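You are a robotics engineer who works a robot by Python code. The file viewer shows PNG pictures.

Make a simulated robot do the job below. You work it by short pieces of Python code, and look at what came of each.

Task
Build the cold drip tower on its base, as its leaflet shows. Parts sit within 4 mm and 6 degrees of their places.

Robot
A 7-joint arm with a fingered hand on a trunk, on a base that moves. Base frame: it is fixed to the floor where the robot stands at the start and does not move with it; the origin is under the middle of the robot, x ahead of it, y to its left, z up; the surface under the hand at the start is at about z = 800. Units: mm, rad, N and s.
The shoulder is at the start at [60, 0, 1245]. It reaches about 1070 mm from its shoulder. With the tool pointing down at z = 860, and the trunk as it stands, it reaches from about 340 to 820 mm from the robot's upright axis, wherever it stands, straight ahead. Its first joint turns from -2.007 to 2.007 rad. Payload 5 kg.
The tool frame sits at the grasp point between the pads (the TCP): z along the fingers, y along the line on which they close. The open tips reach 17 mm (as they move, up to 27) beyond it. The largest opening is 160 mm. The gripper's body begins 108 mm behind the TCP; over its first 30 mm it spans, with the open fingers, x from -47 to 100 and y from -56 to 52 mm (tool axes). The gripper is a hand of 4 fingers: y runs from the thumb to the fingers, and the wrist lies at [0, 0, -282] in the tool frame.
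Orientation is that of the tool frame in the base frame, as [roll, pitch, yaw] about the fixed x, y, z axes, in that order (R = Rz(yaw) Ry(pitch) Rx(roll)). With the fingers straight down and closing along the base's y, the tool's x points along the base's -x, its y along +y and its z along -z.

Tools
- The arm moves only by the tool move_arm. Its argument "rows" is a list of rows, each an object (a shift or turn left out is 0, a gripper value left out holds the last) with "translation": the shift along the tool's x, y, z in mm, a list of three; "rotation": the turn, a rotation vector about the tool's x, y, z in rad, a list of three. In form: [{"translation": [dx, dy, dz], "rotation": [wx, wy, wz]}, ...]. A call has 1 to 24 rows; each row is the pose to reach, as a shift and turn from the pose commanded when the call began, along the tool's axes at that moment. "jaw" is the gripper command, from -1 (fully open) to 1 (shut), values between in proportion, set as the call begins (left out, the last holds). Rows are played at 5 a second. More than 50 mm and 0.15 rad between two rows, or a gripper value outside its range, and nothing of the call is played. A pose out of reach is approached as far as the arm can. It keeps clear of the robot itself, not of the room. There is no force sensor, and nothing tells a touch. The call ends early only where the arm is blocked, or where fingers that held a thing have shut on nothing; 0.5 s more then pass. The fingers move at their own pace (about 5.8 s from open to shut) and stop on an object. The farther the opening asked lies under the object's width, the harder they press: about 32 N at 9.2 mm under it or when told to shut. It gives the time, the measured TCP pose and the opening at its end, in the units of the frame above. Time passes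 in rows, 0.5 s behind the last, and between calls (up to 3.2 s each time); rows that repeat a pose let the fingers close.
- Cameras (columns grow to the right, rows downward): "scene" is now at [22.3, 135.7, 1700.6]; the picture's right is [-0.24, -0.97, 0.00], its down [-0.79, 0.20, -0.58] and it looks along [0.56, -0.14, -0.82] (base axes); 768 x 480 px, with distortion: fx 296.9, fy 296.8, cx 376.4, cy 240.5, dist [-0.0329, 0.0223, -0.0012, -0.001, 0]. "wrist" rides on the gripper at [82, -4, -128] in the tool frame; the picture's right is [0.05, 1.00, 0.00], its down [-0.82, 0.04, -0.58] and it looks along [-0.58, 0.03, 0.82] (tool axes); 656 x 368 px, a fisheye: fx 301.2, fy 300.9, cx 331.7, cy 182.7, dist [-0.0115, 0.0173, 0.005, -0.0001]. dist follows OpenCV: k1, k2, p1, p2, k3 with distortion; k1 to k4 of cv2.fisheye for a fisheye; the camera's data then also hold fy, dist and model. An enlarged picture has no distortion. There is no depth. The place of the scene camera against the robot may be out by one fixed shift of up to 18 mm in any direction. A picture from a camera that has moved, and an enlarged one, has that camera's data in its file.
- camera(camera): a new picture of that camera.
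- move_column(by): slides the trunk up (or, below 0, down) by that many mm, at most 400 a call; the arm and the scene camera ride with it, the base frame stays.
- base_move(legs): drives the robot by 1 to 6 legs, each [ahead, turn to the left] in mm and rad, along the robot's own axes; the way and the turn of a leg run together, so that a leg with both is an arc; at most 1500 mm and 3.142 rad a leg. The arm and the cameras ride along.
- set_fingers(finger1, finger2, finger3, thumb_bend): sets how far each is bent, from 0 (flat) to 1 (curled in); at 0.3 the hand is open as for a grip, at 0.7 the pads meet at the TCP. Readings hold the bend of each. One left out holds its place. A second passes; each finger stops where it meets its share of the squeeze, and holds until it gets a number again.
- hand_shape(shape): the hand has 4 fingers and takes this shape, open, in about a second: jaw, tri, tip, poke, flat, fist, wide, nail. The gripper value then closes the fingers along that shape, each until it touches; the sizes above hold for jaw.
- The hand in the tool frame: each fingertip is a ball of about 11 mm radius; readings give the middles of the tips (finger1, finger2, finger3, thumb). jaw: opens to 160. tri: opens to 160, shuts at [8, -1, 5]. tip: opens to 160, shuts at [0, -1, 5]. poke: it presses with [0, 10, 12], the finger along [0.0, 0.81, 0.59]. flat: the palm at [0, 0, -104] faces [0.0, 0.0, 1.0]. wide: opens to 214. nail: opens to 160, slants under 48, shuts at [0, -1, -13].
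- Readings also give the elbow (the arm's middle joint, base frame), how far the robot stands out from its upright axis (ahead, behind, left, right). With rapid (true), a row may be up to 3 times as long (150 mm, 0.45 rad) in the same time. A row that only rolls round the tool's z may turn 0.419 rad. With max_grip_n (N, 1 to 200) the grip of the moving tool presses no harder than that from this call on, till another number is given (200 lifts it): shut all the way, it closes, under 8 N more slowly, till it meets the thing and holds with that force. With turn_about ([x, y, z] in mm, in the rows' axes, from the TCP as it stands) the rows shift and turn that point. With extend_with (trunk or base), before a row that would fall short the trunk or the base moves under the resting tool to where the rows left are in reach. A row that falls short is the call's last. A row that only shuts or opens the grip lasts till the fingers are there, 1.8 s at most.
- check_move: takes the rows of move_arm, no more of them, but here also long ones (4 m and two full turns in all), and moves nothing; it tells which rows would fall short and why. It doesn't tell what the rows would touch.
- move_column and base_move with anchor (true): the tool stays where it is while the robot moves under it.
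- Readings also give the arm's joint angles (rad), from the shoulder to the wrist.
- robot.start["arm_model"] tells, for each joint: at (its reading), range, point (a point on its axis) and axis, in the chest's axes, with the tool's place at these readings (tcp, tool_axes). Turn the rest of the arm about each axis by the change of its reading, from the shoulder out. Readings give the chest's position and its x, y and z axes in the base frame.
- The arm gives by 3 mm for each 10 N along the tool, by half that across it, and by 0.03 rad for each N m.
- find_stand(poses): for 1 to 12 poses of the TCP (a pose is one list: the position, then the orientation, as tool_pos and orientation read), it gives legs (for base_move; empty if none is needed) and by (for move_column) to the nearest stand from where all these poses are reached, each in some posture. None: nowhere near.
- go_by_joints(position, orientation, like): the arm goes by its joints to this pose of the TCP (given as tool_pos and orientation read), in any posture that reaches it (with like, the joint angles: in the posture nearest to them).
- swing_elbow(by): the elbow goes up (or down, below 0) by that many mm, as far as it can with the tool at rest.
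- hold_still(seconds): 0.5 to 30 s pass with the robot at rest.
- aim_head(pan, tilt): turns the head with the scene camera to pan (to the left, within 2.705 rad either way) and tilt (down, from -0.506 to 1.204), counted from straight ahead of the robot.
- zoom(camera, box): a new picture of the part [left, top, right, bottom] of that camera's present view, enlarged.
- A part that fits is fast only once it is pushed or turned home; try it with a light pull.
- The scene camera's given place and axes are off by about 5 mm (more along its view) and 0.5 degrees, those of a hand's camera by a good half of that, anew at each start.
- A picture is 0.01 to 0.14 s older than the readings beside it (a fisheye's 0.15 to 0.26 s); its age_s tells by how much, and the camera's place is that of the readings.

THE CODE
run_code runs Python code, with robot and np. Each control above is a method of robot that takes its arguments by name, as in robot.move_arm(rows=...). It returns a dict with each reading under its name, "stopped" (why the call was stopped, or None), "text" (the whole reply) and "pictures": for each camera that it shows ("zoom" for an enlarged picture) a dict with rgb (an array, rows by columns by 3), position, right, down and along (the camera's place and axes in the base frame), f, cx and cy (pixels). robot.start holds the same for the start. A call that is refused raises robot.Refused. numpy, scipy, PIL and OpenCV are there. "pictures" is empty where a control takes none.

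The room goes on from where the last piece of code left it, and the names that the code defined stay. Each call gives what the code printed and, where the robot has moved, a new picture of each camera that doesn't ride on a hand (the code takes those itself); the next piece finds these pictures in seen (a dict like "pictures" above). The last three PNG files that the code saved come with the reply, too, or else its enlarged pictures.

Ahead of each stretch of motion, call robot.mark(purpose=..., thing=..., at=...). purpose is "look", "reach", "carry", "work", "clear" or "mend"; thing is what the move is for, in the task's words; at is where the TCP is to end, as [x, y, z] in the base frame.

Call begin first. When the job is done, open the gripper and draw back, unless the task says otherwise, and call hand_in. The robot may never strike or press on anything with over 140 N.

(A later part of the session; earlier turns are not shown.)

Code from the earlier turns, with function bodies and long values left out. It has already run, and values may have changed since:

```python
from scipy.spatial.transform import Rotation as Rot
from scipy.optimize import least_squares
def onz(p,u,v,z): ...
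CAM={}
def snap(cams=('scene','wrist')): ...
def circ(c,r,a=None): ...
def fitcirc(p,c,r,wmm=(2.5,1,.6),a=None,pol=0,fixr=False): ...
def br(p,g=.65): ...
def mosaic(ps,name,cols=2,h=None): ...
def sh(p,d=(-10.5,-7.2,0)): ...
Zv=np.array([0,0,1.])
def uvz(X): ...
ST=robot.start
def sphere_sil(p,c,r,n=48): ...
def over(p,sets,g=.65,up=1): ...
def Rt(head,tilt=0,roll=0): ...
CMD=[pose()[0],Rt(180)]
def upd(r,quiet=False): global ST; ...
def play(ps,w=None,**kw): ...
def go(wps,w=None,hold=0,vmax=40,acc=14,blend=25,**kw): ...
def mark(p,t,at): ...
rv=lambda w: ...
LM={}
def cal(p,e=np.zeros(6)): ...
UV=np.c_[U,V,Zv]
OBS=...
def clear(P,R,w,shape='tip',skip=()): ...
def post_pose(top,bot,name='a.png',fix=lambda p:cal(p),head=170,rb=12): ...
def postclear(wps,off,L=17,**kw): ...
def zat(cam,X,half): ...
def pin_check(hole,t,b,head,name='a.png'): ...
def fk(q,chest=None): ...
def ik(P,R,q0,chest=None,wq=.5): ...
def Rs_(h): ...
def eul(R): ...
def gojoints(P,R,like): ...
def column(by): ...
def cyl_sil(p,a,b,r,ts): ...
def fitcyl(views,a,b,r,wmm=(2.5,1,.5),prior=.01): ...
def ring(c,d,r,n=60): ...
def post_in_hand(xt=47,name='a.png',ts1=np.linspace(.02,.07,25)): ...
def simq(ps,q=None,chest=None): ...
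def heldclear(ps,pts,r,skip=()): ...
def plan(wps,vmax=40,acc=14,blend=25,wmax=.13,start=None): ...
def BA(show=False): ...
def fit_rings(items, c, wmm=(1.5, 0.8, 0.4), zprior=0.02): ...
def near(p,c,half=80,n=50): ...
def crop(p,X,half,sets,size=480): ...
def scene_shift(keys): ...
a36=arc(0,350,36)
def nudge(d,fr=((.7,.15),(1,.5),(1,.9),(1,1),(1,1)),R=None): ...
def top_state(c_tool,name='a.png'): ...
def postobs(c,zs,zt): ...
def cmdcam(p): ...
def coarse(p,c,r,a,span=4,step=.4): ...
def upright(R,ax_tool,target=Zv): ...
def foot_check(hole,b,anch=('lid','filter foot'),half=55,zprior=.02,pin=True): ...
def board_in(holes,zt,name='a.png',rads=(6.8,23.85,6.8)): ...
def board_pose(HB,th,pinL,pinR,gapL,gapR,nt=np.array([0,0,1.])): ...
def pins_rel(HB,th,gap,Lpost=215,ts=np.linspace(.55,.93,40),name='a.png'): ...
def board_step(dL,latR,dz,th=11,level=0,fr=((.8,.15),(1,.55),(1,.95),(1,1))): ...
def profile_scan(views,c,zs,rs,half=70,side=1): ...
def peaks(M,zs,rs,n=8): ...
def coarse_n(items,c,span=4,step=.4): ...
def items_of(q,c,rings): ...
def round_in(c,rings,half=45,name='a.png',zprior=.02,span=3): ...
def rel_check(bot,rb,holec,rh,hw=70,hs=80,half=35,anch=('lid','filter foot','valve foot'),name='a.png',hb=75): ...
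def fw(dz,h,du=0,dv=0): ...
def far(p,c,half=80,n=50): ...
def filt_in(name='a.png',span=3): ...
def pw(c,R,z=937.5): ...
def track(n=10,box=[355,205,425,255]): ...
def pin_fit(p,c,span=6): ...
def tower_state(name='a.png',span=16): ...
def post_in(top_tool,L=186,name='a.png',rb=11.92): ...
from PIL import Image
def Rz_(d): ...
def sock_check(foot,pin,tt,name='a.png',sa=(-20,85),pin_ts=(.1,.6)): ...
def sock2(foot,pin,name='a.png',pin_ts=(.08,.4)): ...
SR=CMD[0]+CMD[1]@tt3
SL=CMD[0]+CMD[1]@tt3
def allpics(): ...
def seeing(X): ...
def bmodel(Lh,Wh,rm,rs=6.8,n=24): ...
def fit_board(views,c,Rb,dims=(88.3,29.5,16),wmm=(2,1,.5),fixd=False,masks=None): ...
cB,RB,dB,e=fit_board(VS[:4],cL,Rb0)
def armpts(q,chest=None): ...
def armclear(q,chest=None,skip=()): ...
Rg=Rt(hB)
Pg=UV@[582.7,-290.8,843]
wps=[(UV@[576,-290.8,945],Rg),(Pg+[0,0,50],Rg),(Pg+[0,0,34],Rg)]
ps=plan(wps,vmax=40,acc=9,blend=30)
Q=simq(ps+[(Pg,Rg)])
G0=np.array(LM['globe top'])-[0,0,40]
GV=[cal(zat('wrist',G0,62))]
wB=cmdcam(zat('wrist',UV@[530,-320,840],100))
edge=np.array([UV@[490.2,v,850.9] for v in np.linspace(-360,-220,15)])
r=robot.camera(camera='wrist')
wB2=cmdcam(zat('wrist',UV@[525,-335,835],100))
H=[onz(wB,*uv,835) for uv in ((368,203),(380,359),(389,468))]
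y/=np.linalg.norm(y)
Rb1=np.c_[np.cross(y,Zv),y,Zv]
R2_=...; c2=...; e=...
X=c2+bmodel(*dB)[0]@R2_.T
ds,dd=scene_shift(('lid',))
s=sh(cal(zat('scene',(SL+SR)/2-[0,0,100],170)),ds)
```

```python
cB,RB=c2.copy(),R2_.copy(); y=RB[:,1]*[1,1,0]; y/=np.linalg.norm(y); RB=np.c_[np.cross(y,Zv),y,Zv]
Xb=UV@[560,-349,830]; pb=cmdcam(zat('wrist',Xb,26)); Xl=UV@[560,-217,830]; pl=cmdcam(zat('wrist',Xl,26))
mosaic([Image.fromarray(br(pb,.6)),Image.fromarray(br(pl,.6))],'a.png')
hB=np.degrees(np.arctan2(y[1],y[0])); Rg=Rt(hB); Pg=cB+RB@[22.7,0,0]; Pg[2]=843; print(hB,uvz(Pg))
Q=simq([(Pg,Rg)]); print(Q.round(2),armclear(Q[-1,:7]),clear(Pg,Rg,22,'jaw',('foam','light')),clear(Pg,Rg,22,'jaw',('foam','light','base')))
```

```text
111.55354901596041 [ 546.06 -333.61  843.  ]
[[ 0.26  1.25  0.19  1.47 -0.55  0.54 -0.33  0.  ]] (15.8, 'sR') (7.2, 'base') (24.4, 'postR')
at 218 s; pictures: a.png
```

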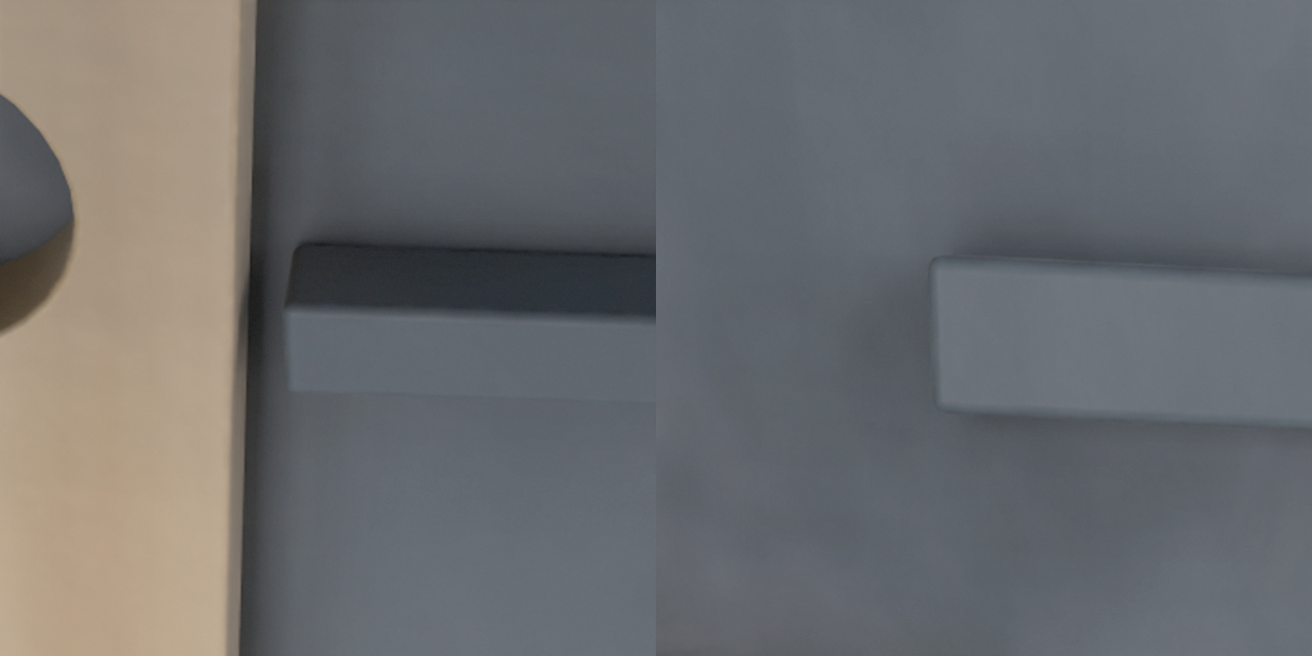

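```python
zf=823.8
b0=onz(pb,298,243,zf); print('foot',uvz(b0))
for zt in (832,833,834,835): print(zt,[uvz(onz(pb,u,v,zt)).round(1) for u,v in ((286,307),(289,389),(650,319),(650,401))],[uvz(onz(pl,u,v,zt)).round(1) for u,v in ((274,259),(280,410))])
print('in tool',[((onz(pb,u,v,833.5)-Pg)@Rg).round(1) for u,v in ((286,307),(289,389),(650,319),(650,401))])
print('base corner',uvz(onz(wB2,303,401,851.5)), 'base edge', uvz(onz(wB2,180,10,851.5)))
ch=np.array(ST['chest position'])
for q3 in np.arange(-.3,.31,.1):
    def res(x):
        qq=np.r_[x[:2],q3,x[2:]]; p,r_,_,_=fk(qq,ch); return np.r_[p-Pg,Rot.from_matrix(r_@Rg.T).as_rotvec()*300]
    f=least_squares(res,[q3*.7,1,1.7,-q3,.4,-1]); qq=np.r_[f.x[:2],q3,f.x[2:]]; print('   ',np.round(qq,2),np.round(fk(qq,ch)[2][3]),armclear(qq,ch),round(f.cost,2))
# real forearm width from the scene picture
q=np.array(ST['joint angles']); J=fk(q)[2]; s0=cal(zat('scene',(J[4]+J[5])/2,190)); ts=np.linspace(0,1,12)
mosaic([over(s0,[cyl_sil(s0,J[5],J[4],50,ts).reshape(-1,3),cyl_sil(s0,J[5],J[4],40,ts).reshape(-1,3),J])],'a.png'); print(J)
```

```text
foot [ 556.9  -344.14  823.8 ]
832 [array([ 556.6, -345.2,  832. ]), array([ 556.5, -354.7,  832. ]), array([ 589.2, -345.4,  832. ]), array([ 589.6, -355. ,  832. ])] [array([ 557.2, -212.9,  832. ]), array([ 557.1, -222.6,  832. ])]
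833 [array([ 556.7, -344.4,  833. ]), array([ 556.6, -353.9,  833. ]), array([ 589.1, -344.6,  833. ]), array([ 589.6, -354.2,  833. ])] [array([ 557.3, -212.8,  833. ]), array([ 557.3, -222.5,  833. ])]
834 [array([ 556.8, -343.6,  834. ]), array([ 556.8, -353. ,  834. ]), array([ 589. , -343.8,  834. ]), array([ 589.5, -353.3,  834. ])] [array([ 557.4, -212.8,  834. ]), array([ 557.4, -222.4,  834. ])]
835 [array([ 557. , -342.8,  835. ]), array([ 556.9, -352.2,  835. ]), array([ 589. , -343.1,  835. ]), array([ 589.4, -352.5,  835. ])] [array([ 557.6, -212.8,  835. ]), array([ 557.5, -222.4,  835. ])]
in tool [array([-9.7, 11.4,  9.5]), array([-19.1,  11.9,   9.5]), array([-7.8, 43.6,  9.5]), array([-17.3,  44.7,   9.5])]
base corner [ 492.22 -360.79  851.5 ] base edge [ 490.88 -225.03  851.5 ]
    [-0.1   1.27 -0.3   1.47  0.48  0.58 -1.08] [ 440.   26. 1454.] (32.5, 'sR') 0.0
    [-0.03  1.25 -0.2   1.47  0.3   0.54 -0.94] [ 439.    3. 1460.] (32.4, 'sR') 0.0
    [ 0.05  1.24 -0.1   1.47  0.09  0.51 -0.79] [ 438.  -21. 1463.] (28.6, 'sR') 0.0
    [ 0.12  1.24  0.    1.47 -0.13  0.5  -0.62] [ 436.  -45. 1464.] (24.7, 'sR') 0.0
    [ 0.19  1.24  0.1   1.47 -0.35  0.51 -0.47] [ 432.  -68. 1463.] (20.7, 'sR') 0.0
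    [ 0.27  1.25  0.2   1.47 -0.57  0.54 -0.32] [ 428.  -92. 1460.] (15.3, 'sR') 0.0
    [ 0.34  1.27  0.3   1.47 -0.78  0.58 -0.2 ] [ 423. -115. 1454.] (9.2, 'sR') 0.0
[[  59.9    -0.1  1275.  ]
 [  59.9    -0.1  1375.  ]
 [ 166.21  -18.96 1417.66]
 [ 429.52  -57.31 1481.35]
 [ 524.48  -48.22 1390.2 ]
 [ 652.86  -13.98 1158.32]
 [ 652.51  -14.05 1088.32]]
at 218 s; pictures: a.png
```

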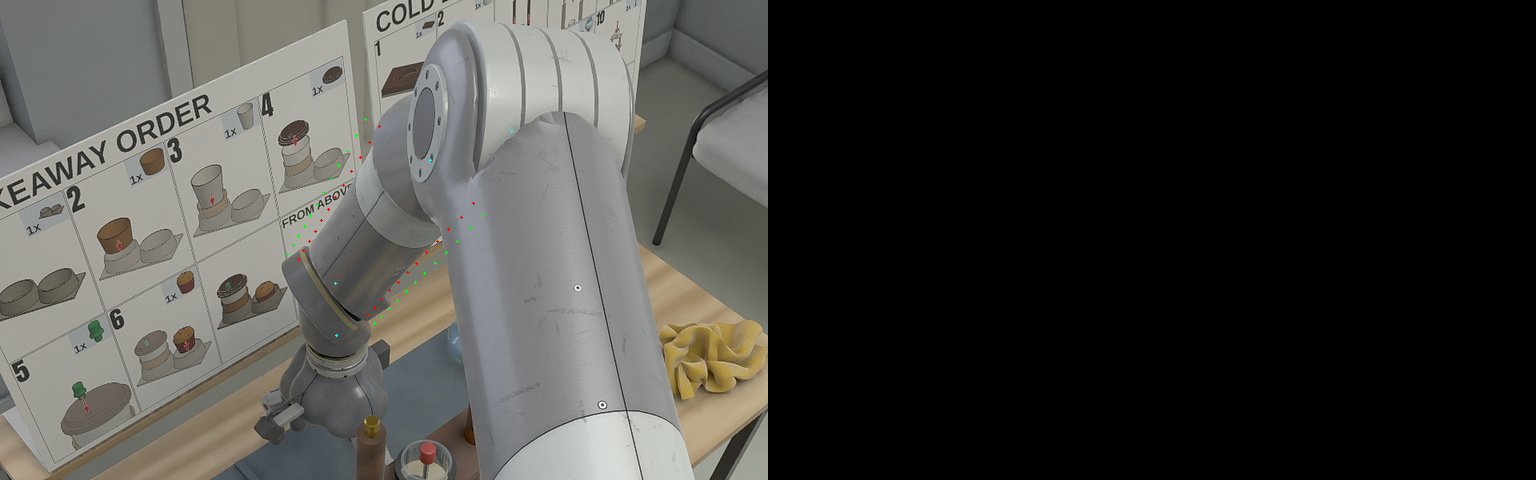

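```python
def armpts(q,chest=None):
    _,_,J,A=fk(q,chest); S=[]
    for i,j,r in ((1,3,55),(3,4,55),(4,5,40)):
        for t in np.linspace(0,1,12): S.append([*(J[i]*(1-t)+J[j]*t),r])
    S.append([*J[5],52])
    return np.array(S)
OBS.pop('light',None)
Rg=Rt(hB,0,-1.5); Pg=cB+RB@[23.6,.5,0]; Pg[2]=843.2
P0,R0=CMD[0].copy(),CMD[1].copy(); Ph=Pg+[0,0,15]; n=19; ps=[]; cl=[]
rvv=Rot.from_matrix(Rg@R0.T).as_rotvec()
for i in range(1,n+1):
    t=min(1,i/(n-1)); s_=t*t*(3-2*t); z_=np.clip((t-.5)/.5,0,1); z_=z_*z_*(3-2*z_)
    ps.append((P0+(Ph-P0)*[s_,s_,z_],rv(rvv*s_)@R0)); cl.append(clear(*ps[-1],max(22,128-27*(i*.2-.3)),'jaw',('foam',)))
Q=simq(ps+[(Pg,Rg)]); print(min(cl),min(armclear(q_[:7]) for q_ in Q),clear(Pg,Rg,22,'jaw',('foam',)))
assert min(cl)[0]>6
mark('reach','light shelf',Pg)
r=play(ps,w=22)
def see_board(c,Rb,name='a.png',half=100,masks=None,wmm=(2,1,.5)):
    snap(); p=cmdcam(zat('wrist',c,half)); c2,R2,_,e=fit_board([p],c,Rb,dB,wmm=wmm,fixd=True,masks=masks); P,R=CMD
    print('board in tool',(c2-P)@R,'rot',np.degrees(Rot.from_matrix(R2@Rb.T).as_rotvec())@Rb,'world',c2,e)
    mosaic([over(p,[c2+bmodel(*dB)[0]@R2.T]),Image.fromarray(br(zat('wrist',P+R@[0,0,7],42),.7))],name); return c2,R2
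c2,R2_=see_board(cB,RB)
```

```text
(6.7, 'base') (27.5, 'sR') (7.2, 'base')
t 223.7 stop None P [636.2 -70.2 857.9] err [-0.65 -2.19 -0.3 ] rot(deg) [-0.12  0.3   0.  ] grip 22.8 
   tips [[30.1, 21.5, 6.2], [-0.1, 21.1, 6.8], [-30.0, 21.3, 6.0], [-0.1, -24.2, 3.5]] q [0.271, 1.21, 0.197, 1.513, -0.545, 0.508, -0.33] chest [1.0, 0.9, 1375.8]
board in tool [ -1.03 -23.81  20.09] rot [ 1.85 -3.49  0.34] world [615.58 -77.52 837.49] 0.29156011259353953
at 224 s; pictures: scene, a.png
```

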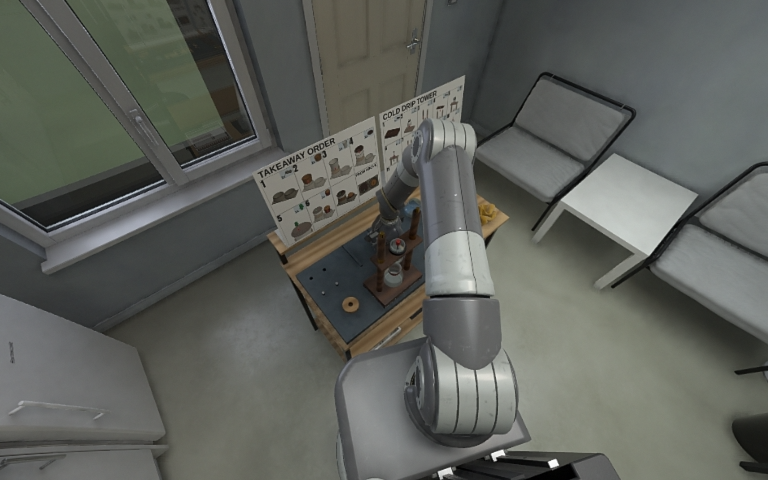

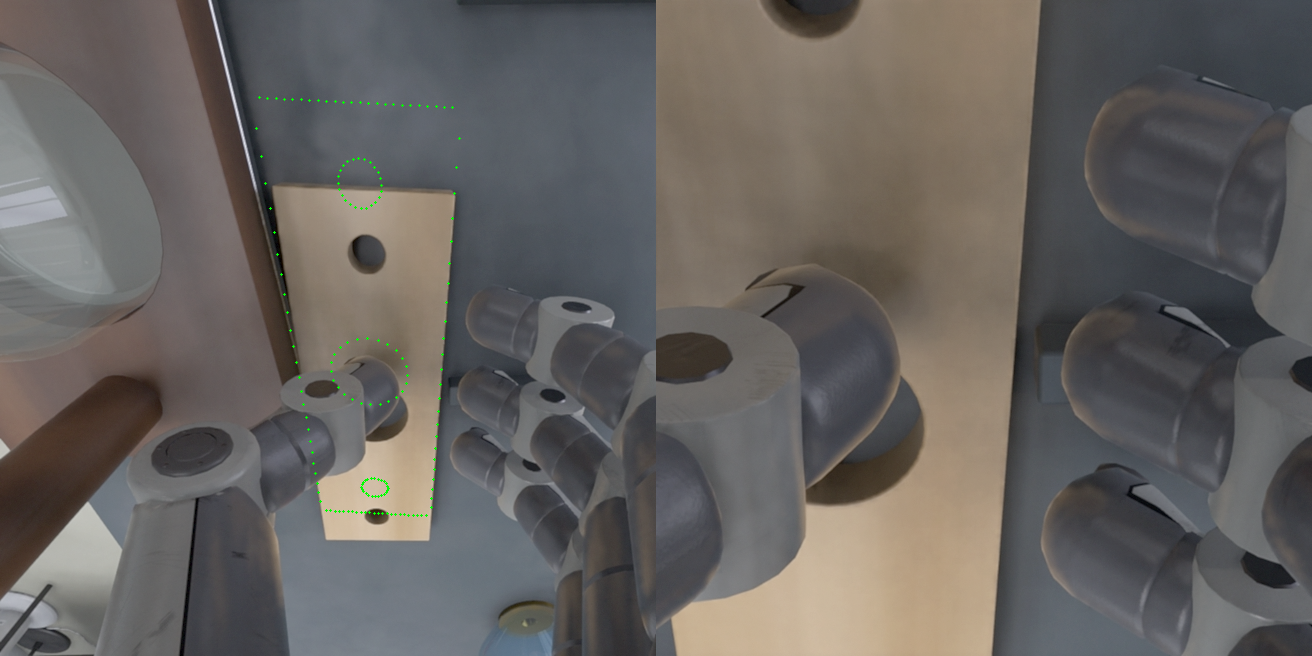

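```python
def find_board(c,Rb,name='a.png',span=30):
    snap(); p=cmdcam(zat('wrist',c,100)); hs=[]
    for s_ in (1,-1):
        h=c+Rb[:,1]*68.3*s_; a=a36; h=coarse_n([(p,0,6.8,a)],h,span,.8); hs.append(fitcirc(p,h,6.8,wmm=(.8,.4),fixr=True)['c'])
    y=hs[0]-hs[1]; print('spacing',np.linalg.norm(y)); y/=np.linalg.norm(y); c=(hs[0]+hs[1])/2; Rb=np.c_[np.cross(y,Zv),y,Zv]
    return see_board(c,Rb,name,wmm=(1.2,.6,.4))
c2,R2_=find_board(cB-RB[:,1]*22,RB,span=8); print(uvz(c2),uvz(cB),np.degrees(np.arctan2(R2_[1,1],R2_[0,1])),hB)
ds,dd=scene_shift(('lid',)); s=sh(cal(zat('scene',(SL+SR)/2-[0,0,150],260)),ds); print(ds)
mosaic([over(s,[circ(SL,12),circ(SR,12),circ(LM['lid'],31)]),CAM['wrist']],'b.png')
```

```text
spacing 135.4714591115991
board in tool [-23.23 -23.39  22.92] rot [-0.23 -0.2  -0.  ] world [624.19 -97.99 834.68] 0.06506543744357418
[ 522.75 -354.89  834.68] [ 523.4  -332.15  835.75] 111.76948994848964 111.55354901596041
[-0.32 -0.32 -0.  ]
at 224 s; pictures: a.png, b.png
```

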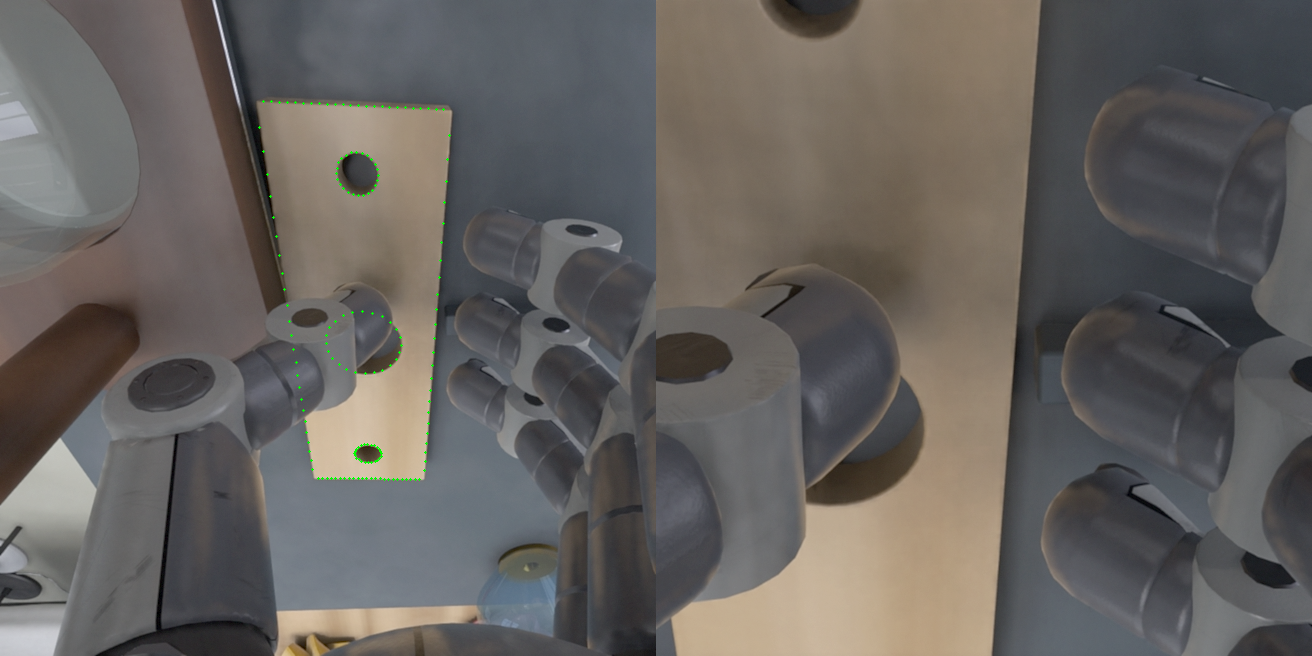

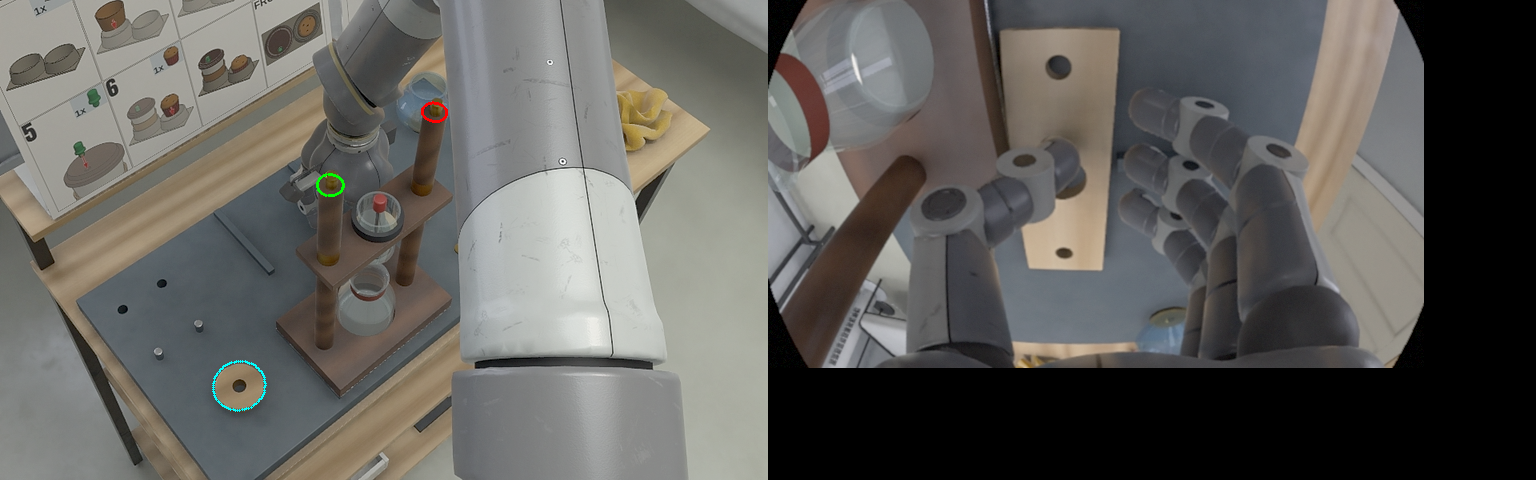

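```python
cB=c2.copy(); y=R2_[:,1]*[1,1,0]; y/=np.linalg.norm(y); RB=np.c_[np.cross(y,Zv),y,Zv]
Pg=cB+RB@[23.8,0,0]; Pg[2]=842.7
Q=simq([(Pg,Rg)]); print(armclear(Q[-1,:7]),clear(Pg,Rg,22,'jaw',('foam','base')),ST['bend'])
Rg=Rt(hB+.2,0,-1.0); Q=simq([(Pg,Rg)]); c_=armclear(Q[-1,:7]); print(c_); assert c_[0]>14
mark('reach','light shelf',Pg)
go([(Pg+[0,0,21],Rg)],vmax=12,acc=6)
r=robot.set_fingers(finger2=.14); upd(r); print(r['bend'])
c2,R2_=find_board(cB,RB,span=8); print(uvz(c2))
```

```text
(23.8, 'sR') (25.1, 'postR') [0.65, 0.65, 0.65, 0.64]
(25.7, 'sR')
t 224.8 stop None P [645.7 -88.3 863.6] err [-0.59  0.86 -0.1 ] rot(deg) [ 0.07 -0.17 -0.2 ] grip 22.8 
   tips [[30.1, 21.5, 6.2], [-0.1, 21.1, 6.8], [-30.0, 21.3, 6.0], [-0.1, -24.2, 3.5]] q [0.309, 1.215, 0.211, 1.473, -0.552, 0.553, -0.387] chest [1.1, 1.0, 1375.8]
t 226.1 stop None P [645.6 -88.2 863.6] err [-0.69  0.96 -0.1 ] rot(deg) [ 0.07 -0.17 -0.2 ] grip 39.3 
   tips [[30.1, 21.5, 6.2], [-0.2, 52.1, 9.3], [-30.0, 21.3, 6.0], [-0.1, -24.2, 3.5]] q [0.309, 1.215, 0.211, 1.473, -0.552, 0.552, -0.386] chest [1.0, 1.0, 1375.8]
[0.65, 0.49, 0.65, 0.64]
spacing 137.8571399974537
board in tool [  0.56 -24.77  27.94] rot [-0.24  0.03  0.09] world [623.53 -97.64 835.33] 0.08857978063062899
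[ 522.31 -354.29  835.33]
at 226 s; pictures: scene, a.png
```

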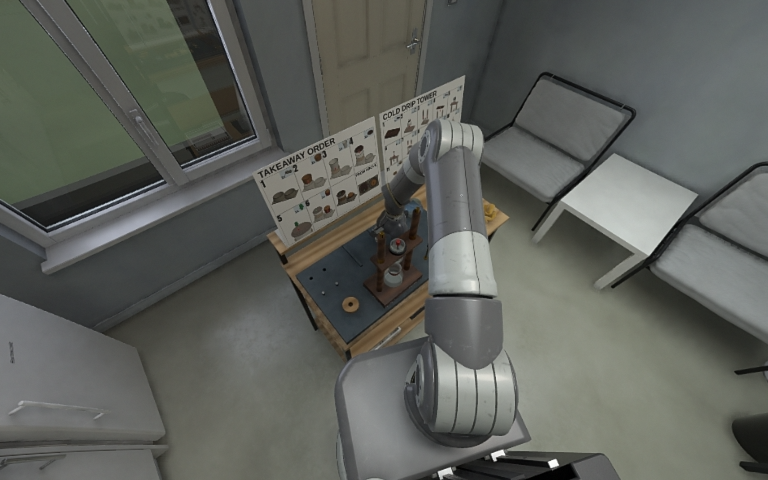

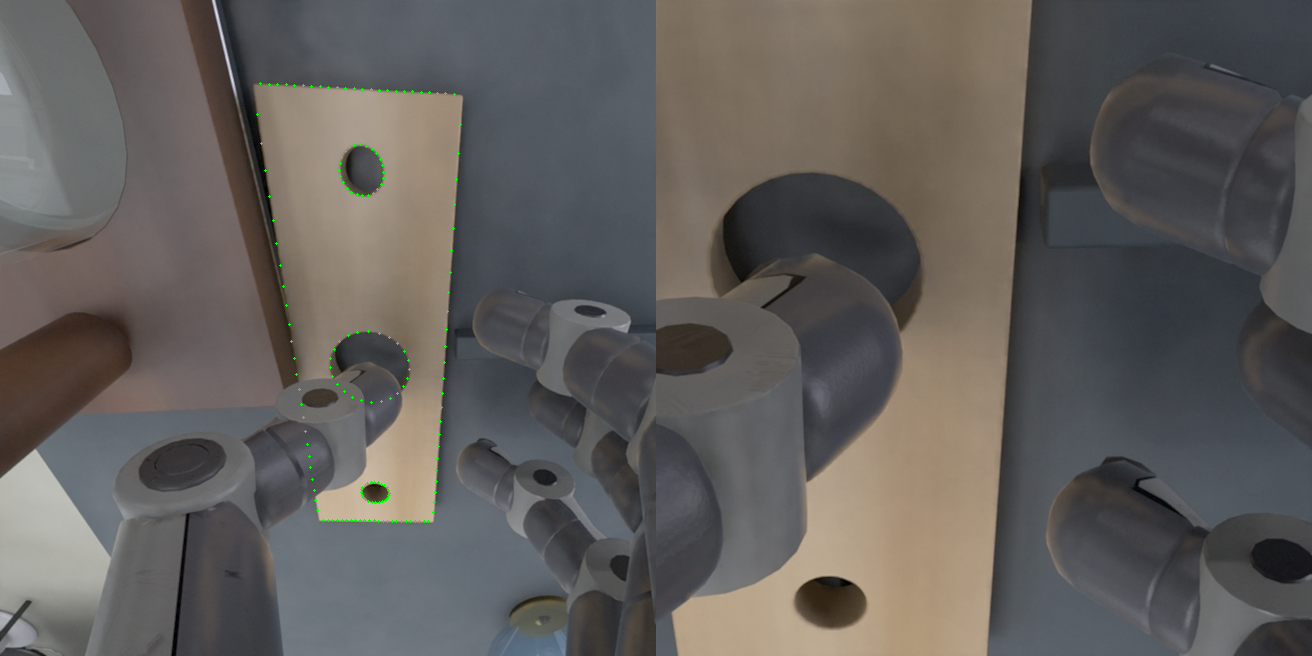

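```python
Pg=Pg+Rg@[.4,-.4,0]; Pg[2]=843.0
P0=CMD[0].copy(); P1=Pg+[0,0,12]
r=play([(P0+(P1-P0)*i/10,Rg) for i in range(1,11)]); print(r['bend'])
if r['fingertips'][1][2]<-1:
    nudge([0,0,-12],fr=((1,.25),(1,.6),(1,.88),(1,.99),(1,1)))
c2,R2_=find_board(cB,RB,span=8); print(uvz(c2))
```

```text
t 228.4 stop None P [646.  -87.8 856.1] err [0.23 1.14 1.1 ] rot(deg) [ 0.07 -0.17 -0.2 ] grip 39.3 
   tips [[30.1, 21.5, 6.2], [-0.3, 94.5, 2.3], [-30.0, 21.3, 6.0], [-0.1, -24.2, 3.5]] q [0.305, 1.234, 0.208, 1.463, -0.552, 0.543, -0.382] chest [1.0, 1.0, 1375.8]
[0.65, 0.27, 0.65, 0.64]
spacing 136.79292053018747
board in tool [  0.13 -24.3   19.9 ] rot [-0.21  0.07  0.25] world [623.48 -97.69 834.68] 0.09246944217288464
[ 522.24 -354.32  834.68]
at 228 s; pictures: scene, a.png
```

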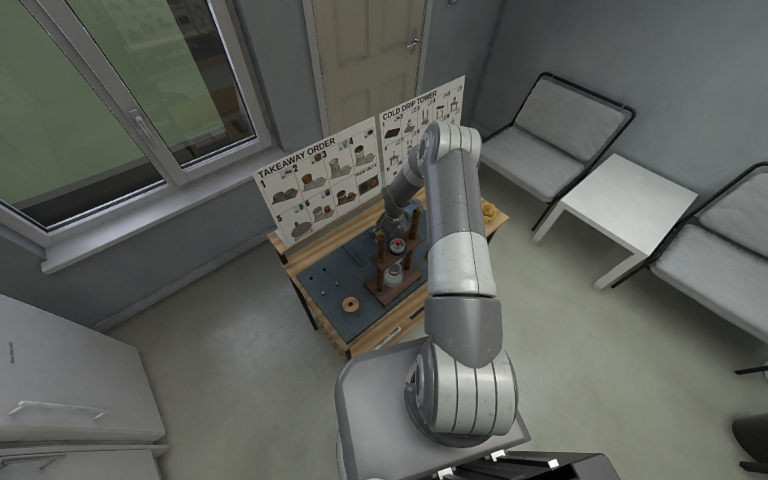

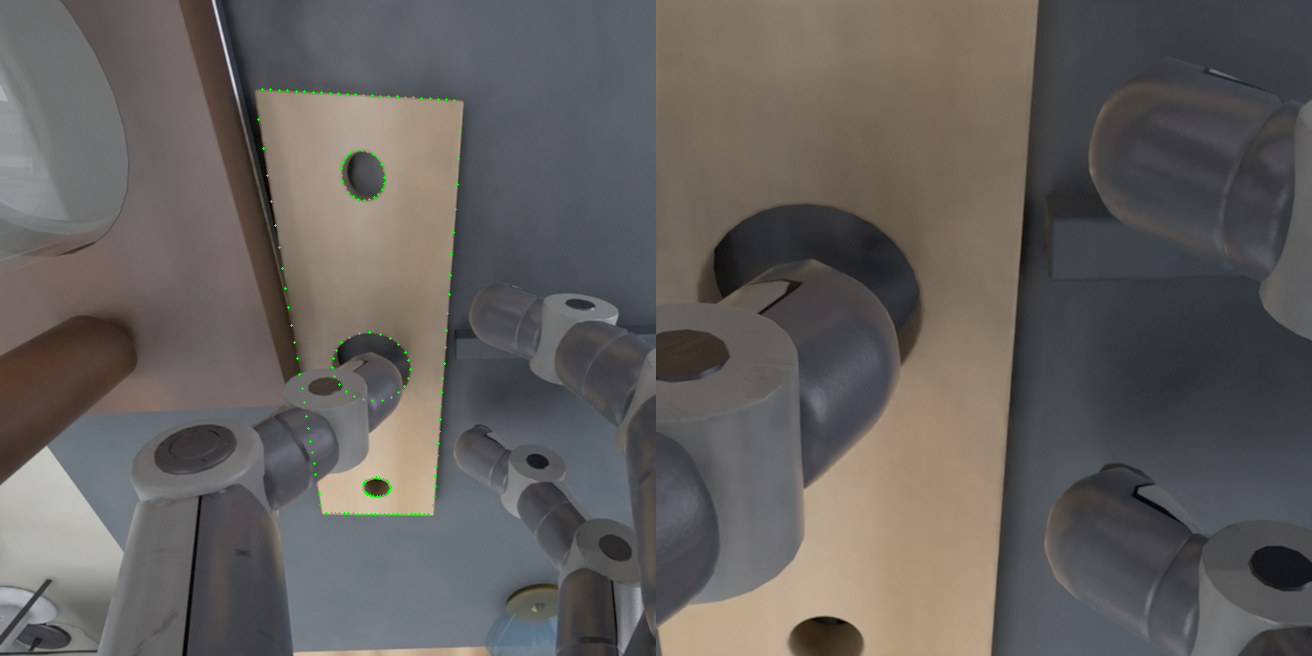

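```python
nudge([0,0,-13],fr=((1,.15),(1,.45),(1,.72),(1,.92),(1,.99),(1,1)))
c2,R2_=find_board(cB,RB,span=8); print(uvz(c2),ST['bend'])
```

```text
t 230.1 stop None P [645.8 -87.9 843.6] err [0.03 1.04 1.6 ] rot(deg) [ 0.01 -0.19 -0.14] grip 39.2 
   tips [[30.1, 21.5, 6.2], [-0.2, 107.6, -2.6], [-30.0, 21.3, 6.0], [-0.1, -24.2, 3.5]] q [0.3, 1.262, 0.202, 1.44, -0.552, 0.538, -0.38] chest [0.8, 1.0, 1375.8]
spacing 136.66182875349185
board in tool [  0.07 -23.89   7.18] rot [-0.2  -0.2  -0.13] world [623.68 -97.68 834.41] 0.09630819278491912
[ 522.42 -354.39  834.41] [0.65, 0.16, 0.65, 0.64]
at 230 s; pictures: scene, a.png
```

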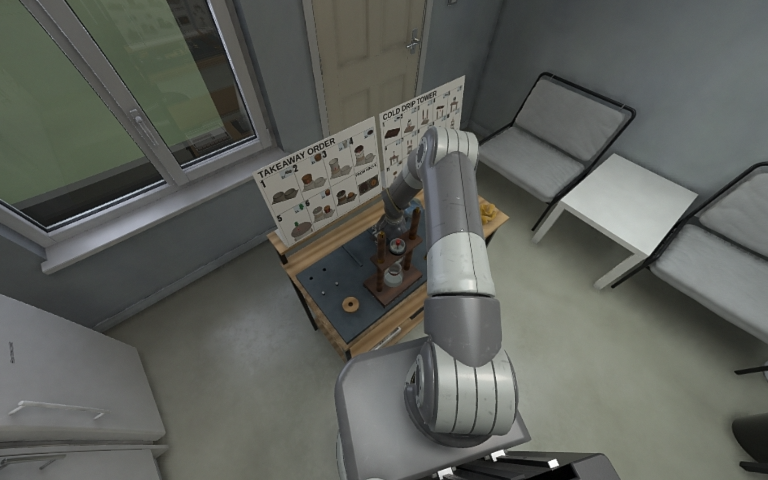

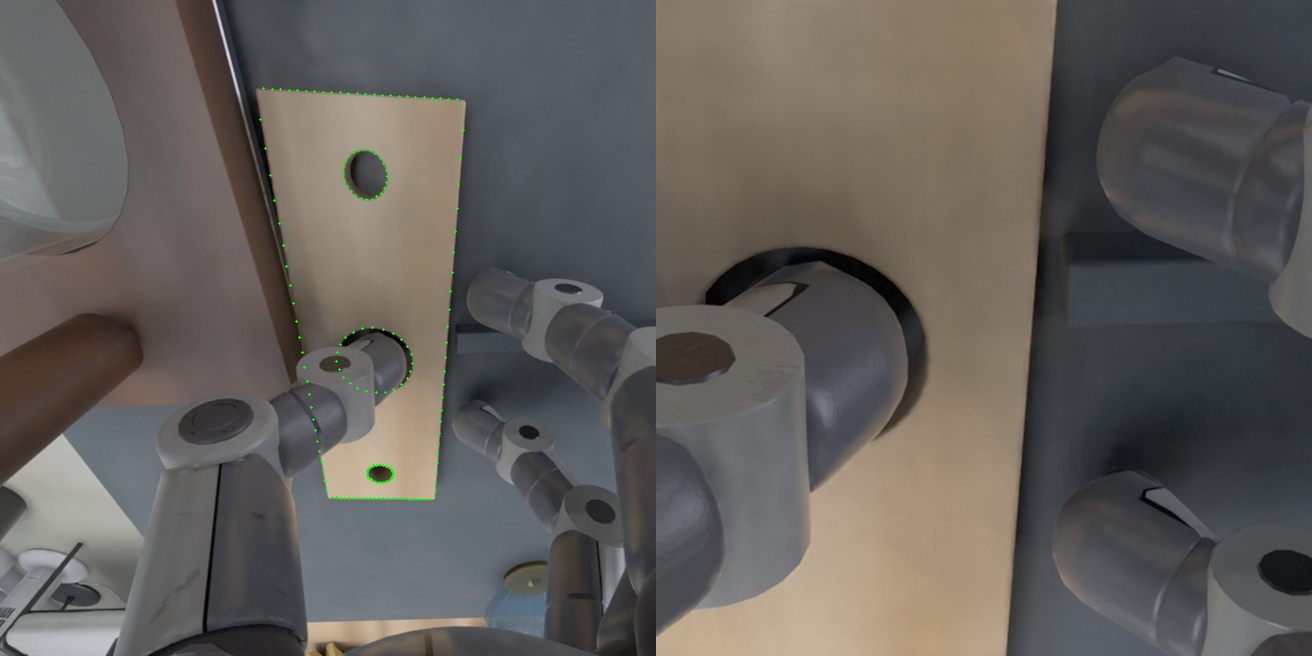

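```python
r=robot.set_fingers(finger1=.71,finger3=.71,thumb_bend=.70); upd(r); print(r['bend'],r['text'][:200])
c2,R2_=see_board(c2,R2_); print(uvz(c2))
```

```text
t 231.4 stop None P [648.  -88.  845.4] err [2.23 0.94 3.4 ] rot(deg) [-0.19  0.16 -0.03] grip 28.8 
   tips [[30.7, 9.6, 6.6], [-0.2, 110.9, -4.0], [-29.7, 10.2, 7.1], [0.5, -22.1, 7.3]] q [0.297, 1.26, 0.202, 1.429, -0.553, 0.553, -0.386] chest [0.7, 1.2, 1375.8]
[0.7, 0.13, 0.7, 0.68] clock: 231.4
tool_pos: [648.0, -88.0, 845.4]
orientation: [3.128, 0.002, 1.95]
grip_width: 28.8
shape: fingers
bend: [0.7, 0.13, 0.7, 0.68]
fingertips: [[30.7, 9.6, 6.6], [-0.2, 110.9, -4.0], [-29.7, 
board in tool [  0.19 -25.66   9.46] rot [ 0.   -0.09  0.25] world [622.03 -98.21 832.09] 0.07452221418484144
[ 520.7  -354.16  832.09]
at 231 s; pictures: scene, a.png
```

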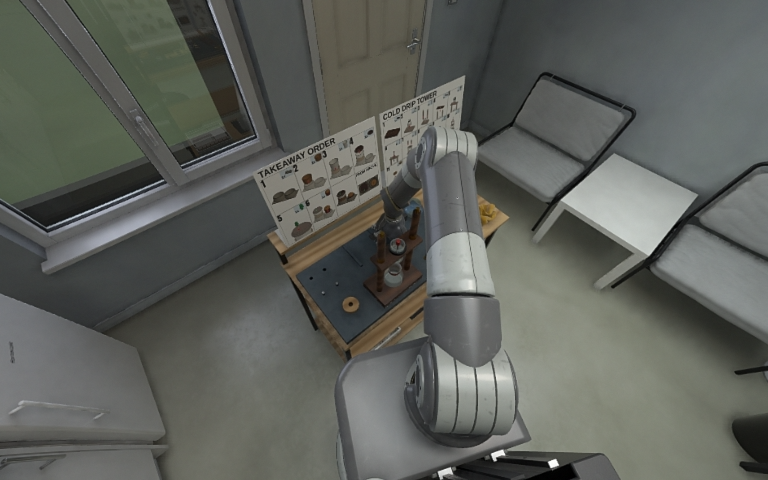

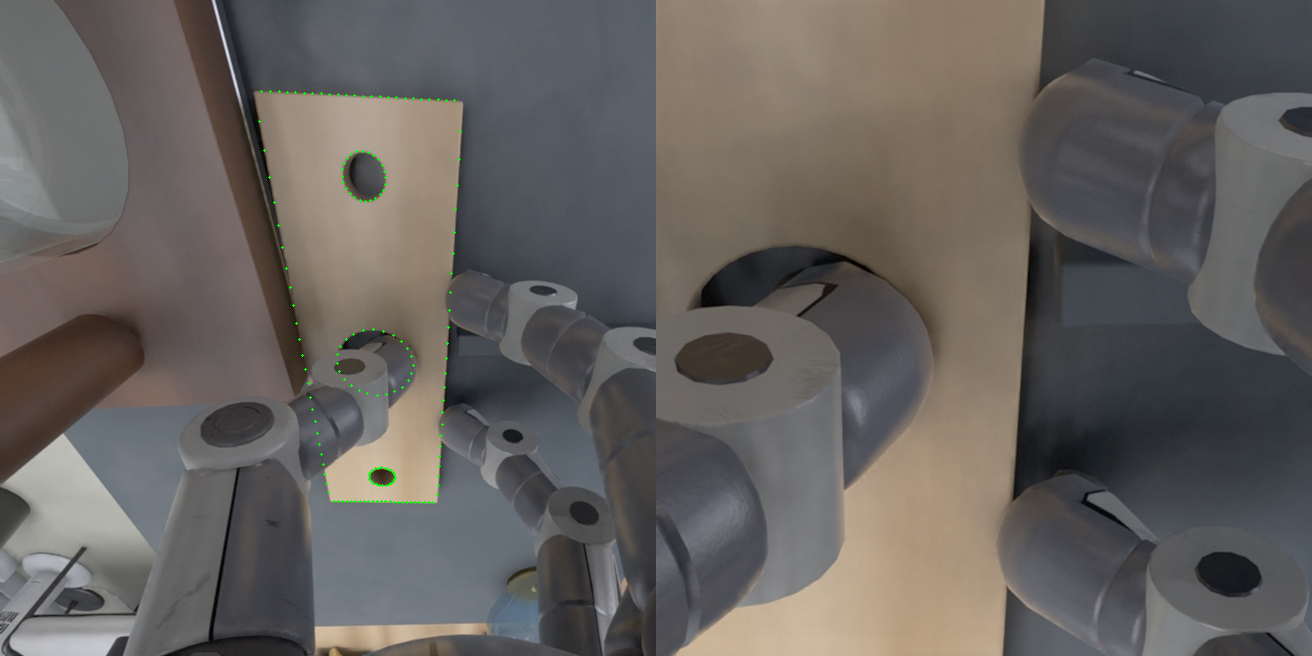

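```python
P0,R0=CMD[0].copy(),CMD[1].copy(); cT=(c2-P0)@R0; RT=R0.T@R2_
mark('carry','light shelf',(SL+SR)/2+[22,10,21])
u_=RB[:,0]
r=play([(P0+u_*a+[0,0,b],R0) for a,b in ((.4,3),(1,8),(2,15),(4,24),(7,33),(9,39),(10,42),(10,42))])
c2,R2_=see_board(CMD[0]+CMD[1]@cT,CMD[1]@RT,wmm=(3,1.5,.8,.4))
```

```text
t 233.2 stop None P [655.9 -84.  882.6] err [ 0.84  1.23 -1.4 ] rot(deg) [-0.04  0.1  -0.03] grip 25.0 
   tips [[30.1, 7.9, 4.5], [-0.2, 110.9, -4.0], [-29.8, 8.2, 4.8], [0.0, -18.4, 7.1]] q [0.3, 1.185, 0.216, 1.464, -0.548, 0.602, -0.403] chest [1.2, 1.0, 1375.8]
board in tool [ -1.03 -26.86  12.09] rot [-2.08  0.27 -0.32] world [630.69 -96.07 871.45] 0.3047219811696037
at 233 s; pictures: scene, a.png
```

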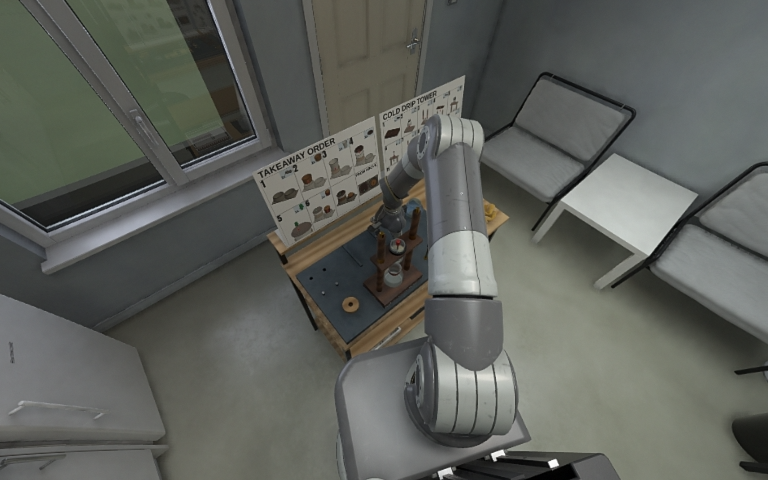

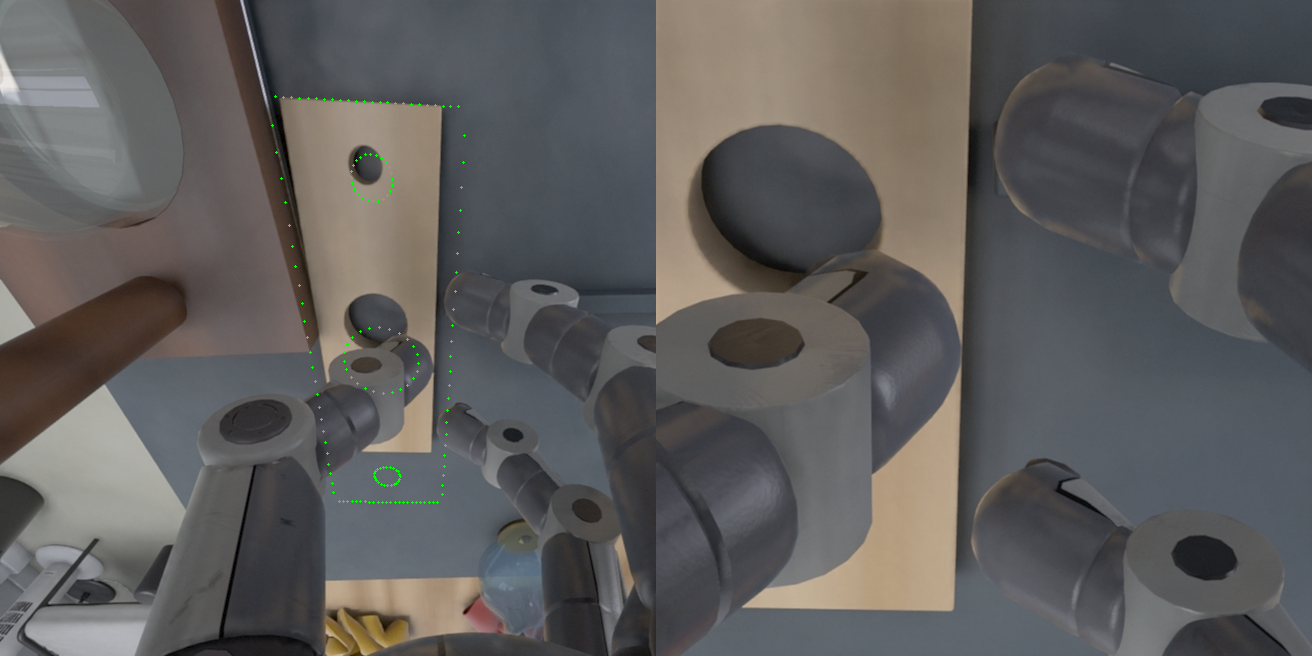

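```python
c2,R2_=see_board(cB+[-.5,.3,0],RB,wmm=(3,1.5,.8,.4)); print(uvz(c2),np.degrees(np.arctan2(R2_[1,1],R2_[0,1])))
ch=np.array(ST['chest position']); Rg=Rt(112)
def swv(P,R,q3,ch=None):
    def res(x):
        qq=np.r_[x[:2],q3,x[2:]]; p,r_,_,_=fk(qq,ch); return np.r_[p-P,Rot.from_matrix(r_@R.T).as_rotvec()*300]
    q=np.array(ST['joint angles']); f=least_squares(res,np.r_[q[:2],q[3:]]); return np.r_[f.x[:2],q3,f.x[2:]]
for u,v in ((546,-380),(544,-400),(542,-430),(542,-460),(520,-398),(518,-420),(517,-440),(525,-455),(545,-455)):
    P=UV@[u,v,843]; Q=simq([(P,Rg)]); print((u,v),'own',round(Q[-1,2],2),armclear(Q[-1,:7]),[(q3,armclear(swv(P,Rg,q3))[0]) for q3 in (-.3,0,.5,.8,1.1)],'hand',clear(P,Rg,75,'jaw',('foam',)))
```

```text
board in tool [  0.12 -34.27  47.73] rot [-0.23 -0.12  0.4 ] world [623.96 -97.5  835.68] 0.09416118797179299
[ 522.75 -354.35  835.68] 112.17090883693399
(546, -380) own 0.21 (28.9, 'sR') [(-0.3, 42.9), (0, 35.3), (0.5, 20.4), (0.8, 13.5), (1.1, 6.1)] hand (-1.0, 'base')
(544, -400) own 0.22 (31.9, 'sR') [(-0.3, 40.8), (0, 35.5), (0.5, 27.8), (0.8, 25.0), (1.1, 19.7)] hand (15.6, 'base')
(542, -430) own 0.23 (42.5, 'sR') [(-0.3, 42.2), (0, 42.2), (0.5, 43.1), (0.8, 42.4), (1.1, 40.0)] hand (22.2, 'valve')
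(542, -460) own 0.23 (54.7, 'sR') [(-0.3, 46.7), (0, 51.3), (0.5, 58.2), (0.8, 60.7), (1.1, 59.8)] hand (0.9, 'globe')
(520, -398) own 0.21 (21.5, 'sR') [(-0.3, 25.5), (0, 22.6), (0.5, 21.0), (0.8, 19.0), (1.1, 18.3)] hand (13.7, 'base')
(518, -420) own 0.22 (31.4, 'sR') [(-0.3, 28.0), (0, 29.6), (0.5, 33.7), (0.8, 34.4), (1.1, 34.9)] hand (3.8, 'valve')
(517, -440) own 0.22 (42.1, 'sR') [(-0.3, 33.2), (0, 38.1), (0.5, 46.7), (0.8, 48.8), (1.1, 49.8)] hand (-3.4, 'valve')
(525, -455) own 0.23 (51.9, 'sR') [(-0.3, 40.7), (0, 47.4), (0.5, 56.7), (0.8, 58.8), (1.1, 59.3)] hand (5.9, 'valve')
(545, -455) own 0.23 (52.8, 'sR') [(-0.3, 46.6), (0, 50.2), (0.5, 55.5), (0.8, 57.7), (1.1, 56.0)] hand (5.3, 'globe')
at 233 s; pictures: a.png
```

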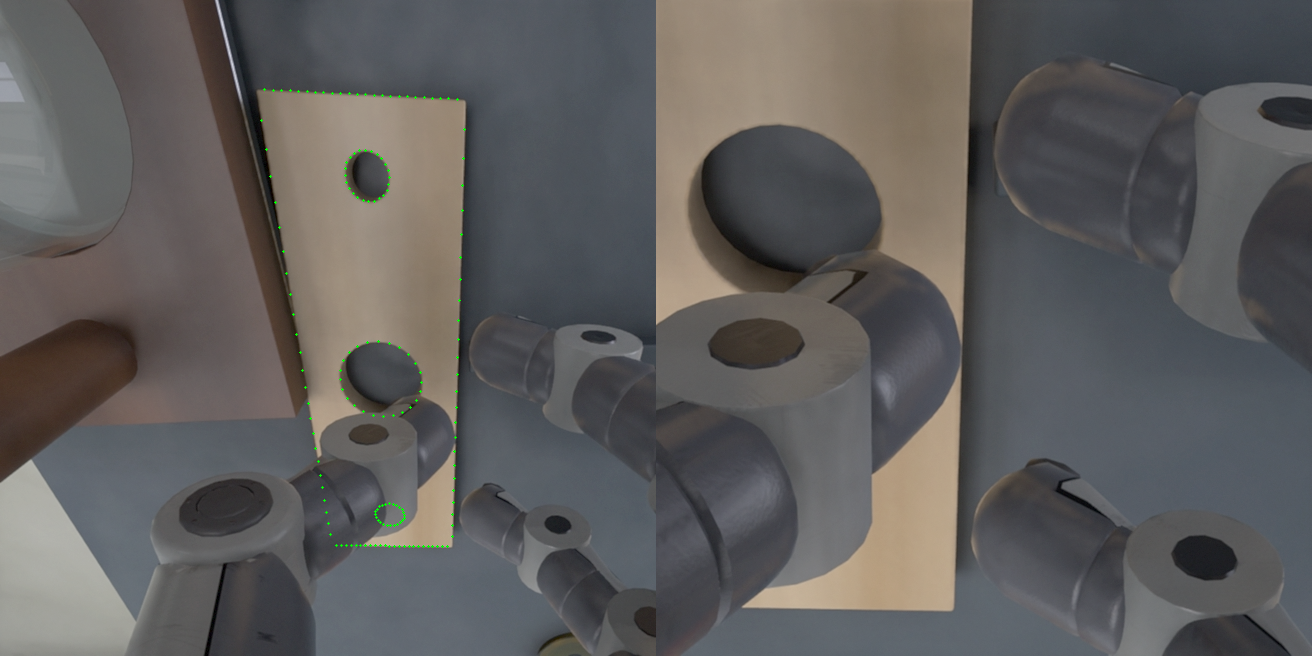

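```python
cB=c2.copy(); y=R2_[:,1]*[1,1,0]; y/=np.linalg.norm(y); RB=np.c_[np.cross(y,Zv),y,Zv]
mark('mend','light shelf',UV@[556,-406,852])
r=robot.set_fingers(thumb_bend=.58); upd(r); print(r['bend'])
T=np.array(r['fingertips']); R0=CMD[1]
th=R0@T[3]; f1=R0@T[0]; print('thumb bottom',th[2]-13,'finger bottom',f1[2]-11,(R0@T[2])[2]-11)
snap(); p=cmdcam(zat('wrist',CMD[0]+R0@[0,-10,7],48)); mosaic([over(p,[sphere_sil(p,CMD[0]+R0@T[i],r_) for i,r_ in ((3,13),(0,11),(2,11))])],'a.png')
```

```text
t 234.5 stop None P [655.9 -84.1 882.6] err [ 0.84  1.13 -1.4 ] rot(deg) [ 0.   -0.01 -0.2 ] grip 39.8 
   tips [[30.1, 7.9, 4.5], [-0.2, 110.9, -4.0], [-29.8, 8.2, 4.8], [-0.2, -37.9, 3.8]] q [0.3, 1.185, 0.216, 1.464, -0.548, 0.602, -0.403] chest [1.0, 1.0, 1375.8]
[0.71, 0.13, 0.71, 0.58]
thumb bottom -17.46086744556733 finger bottom -15.36144061734922 -15.656159203964954
at 234 s; pictures: scene, a.png
```

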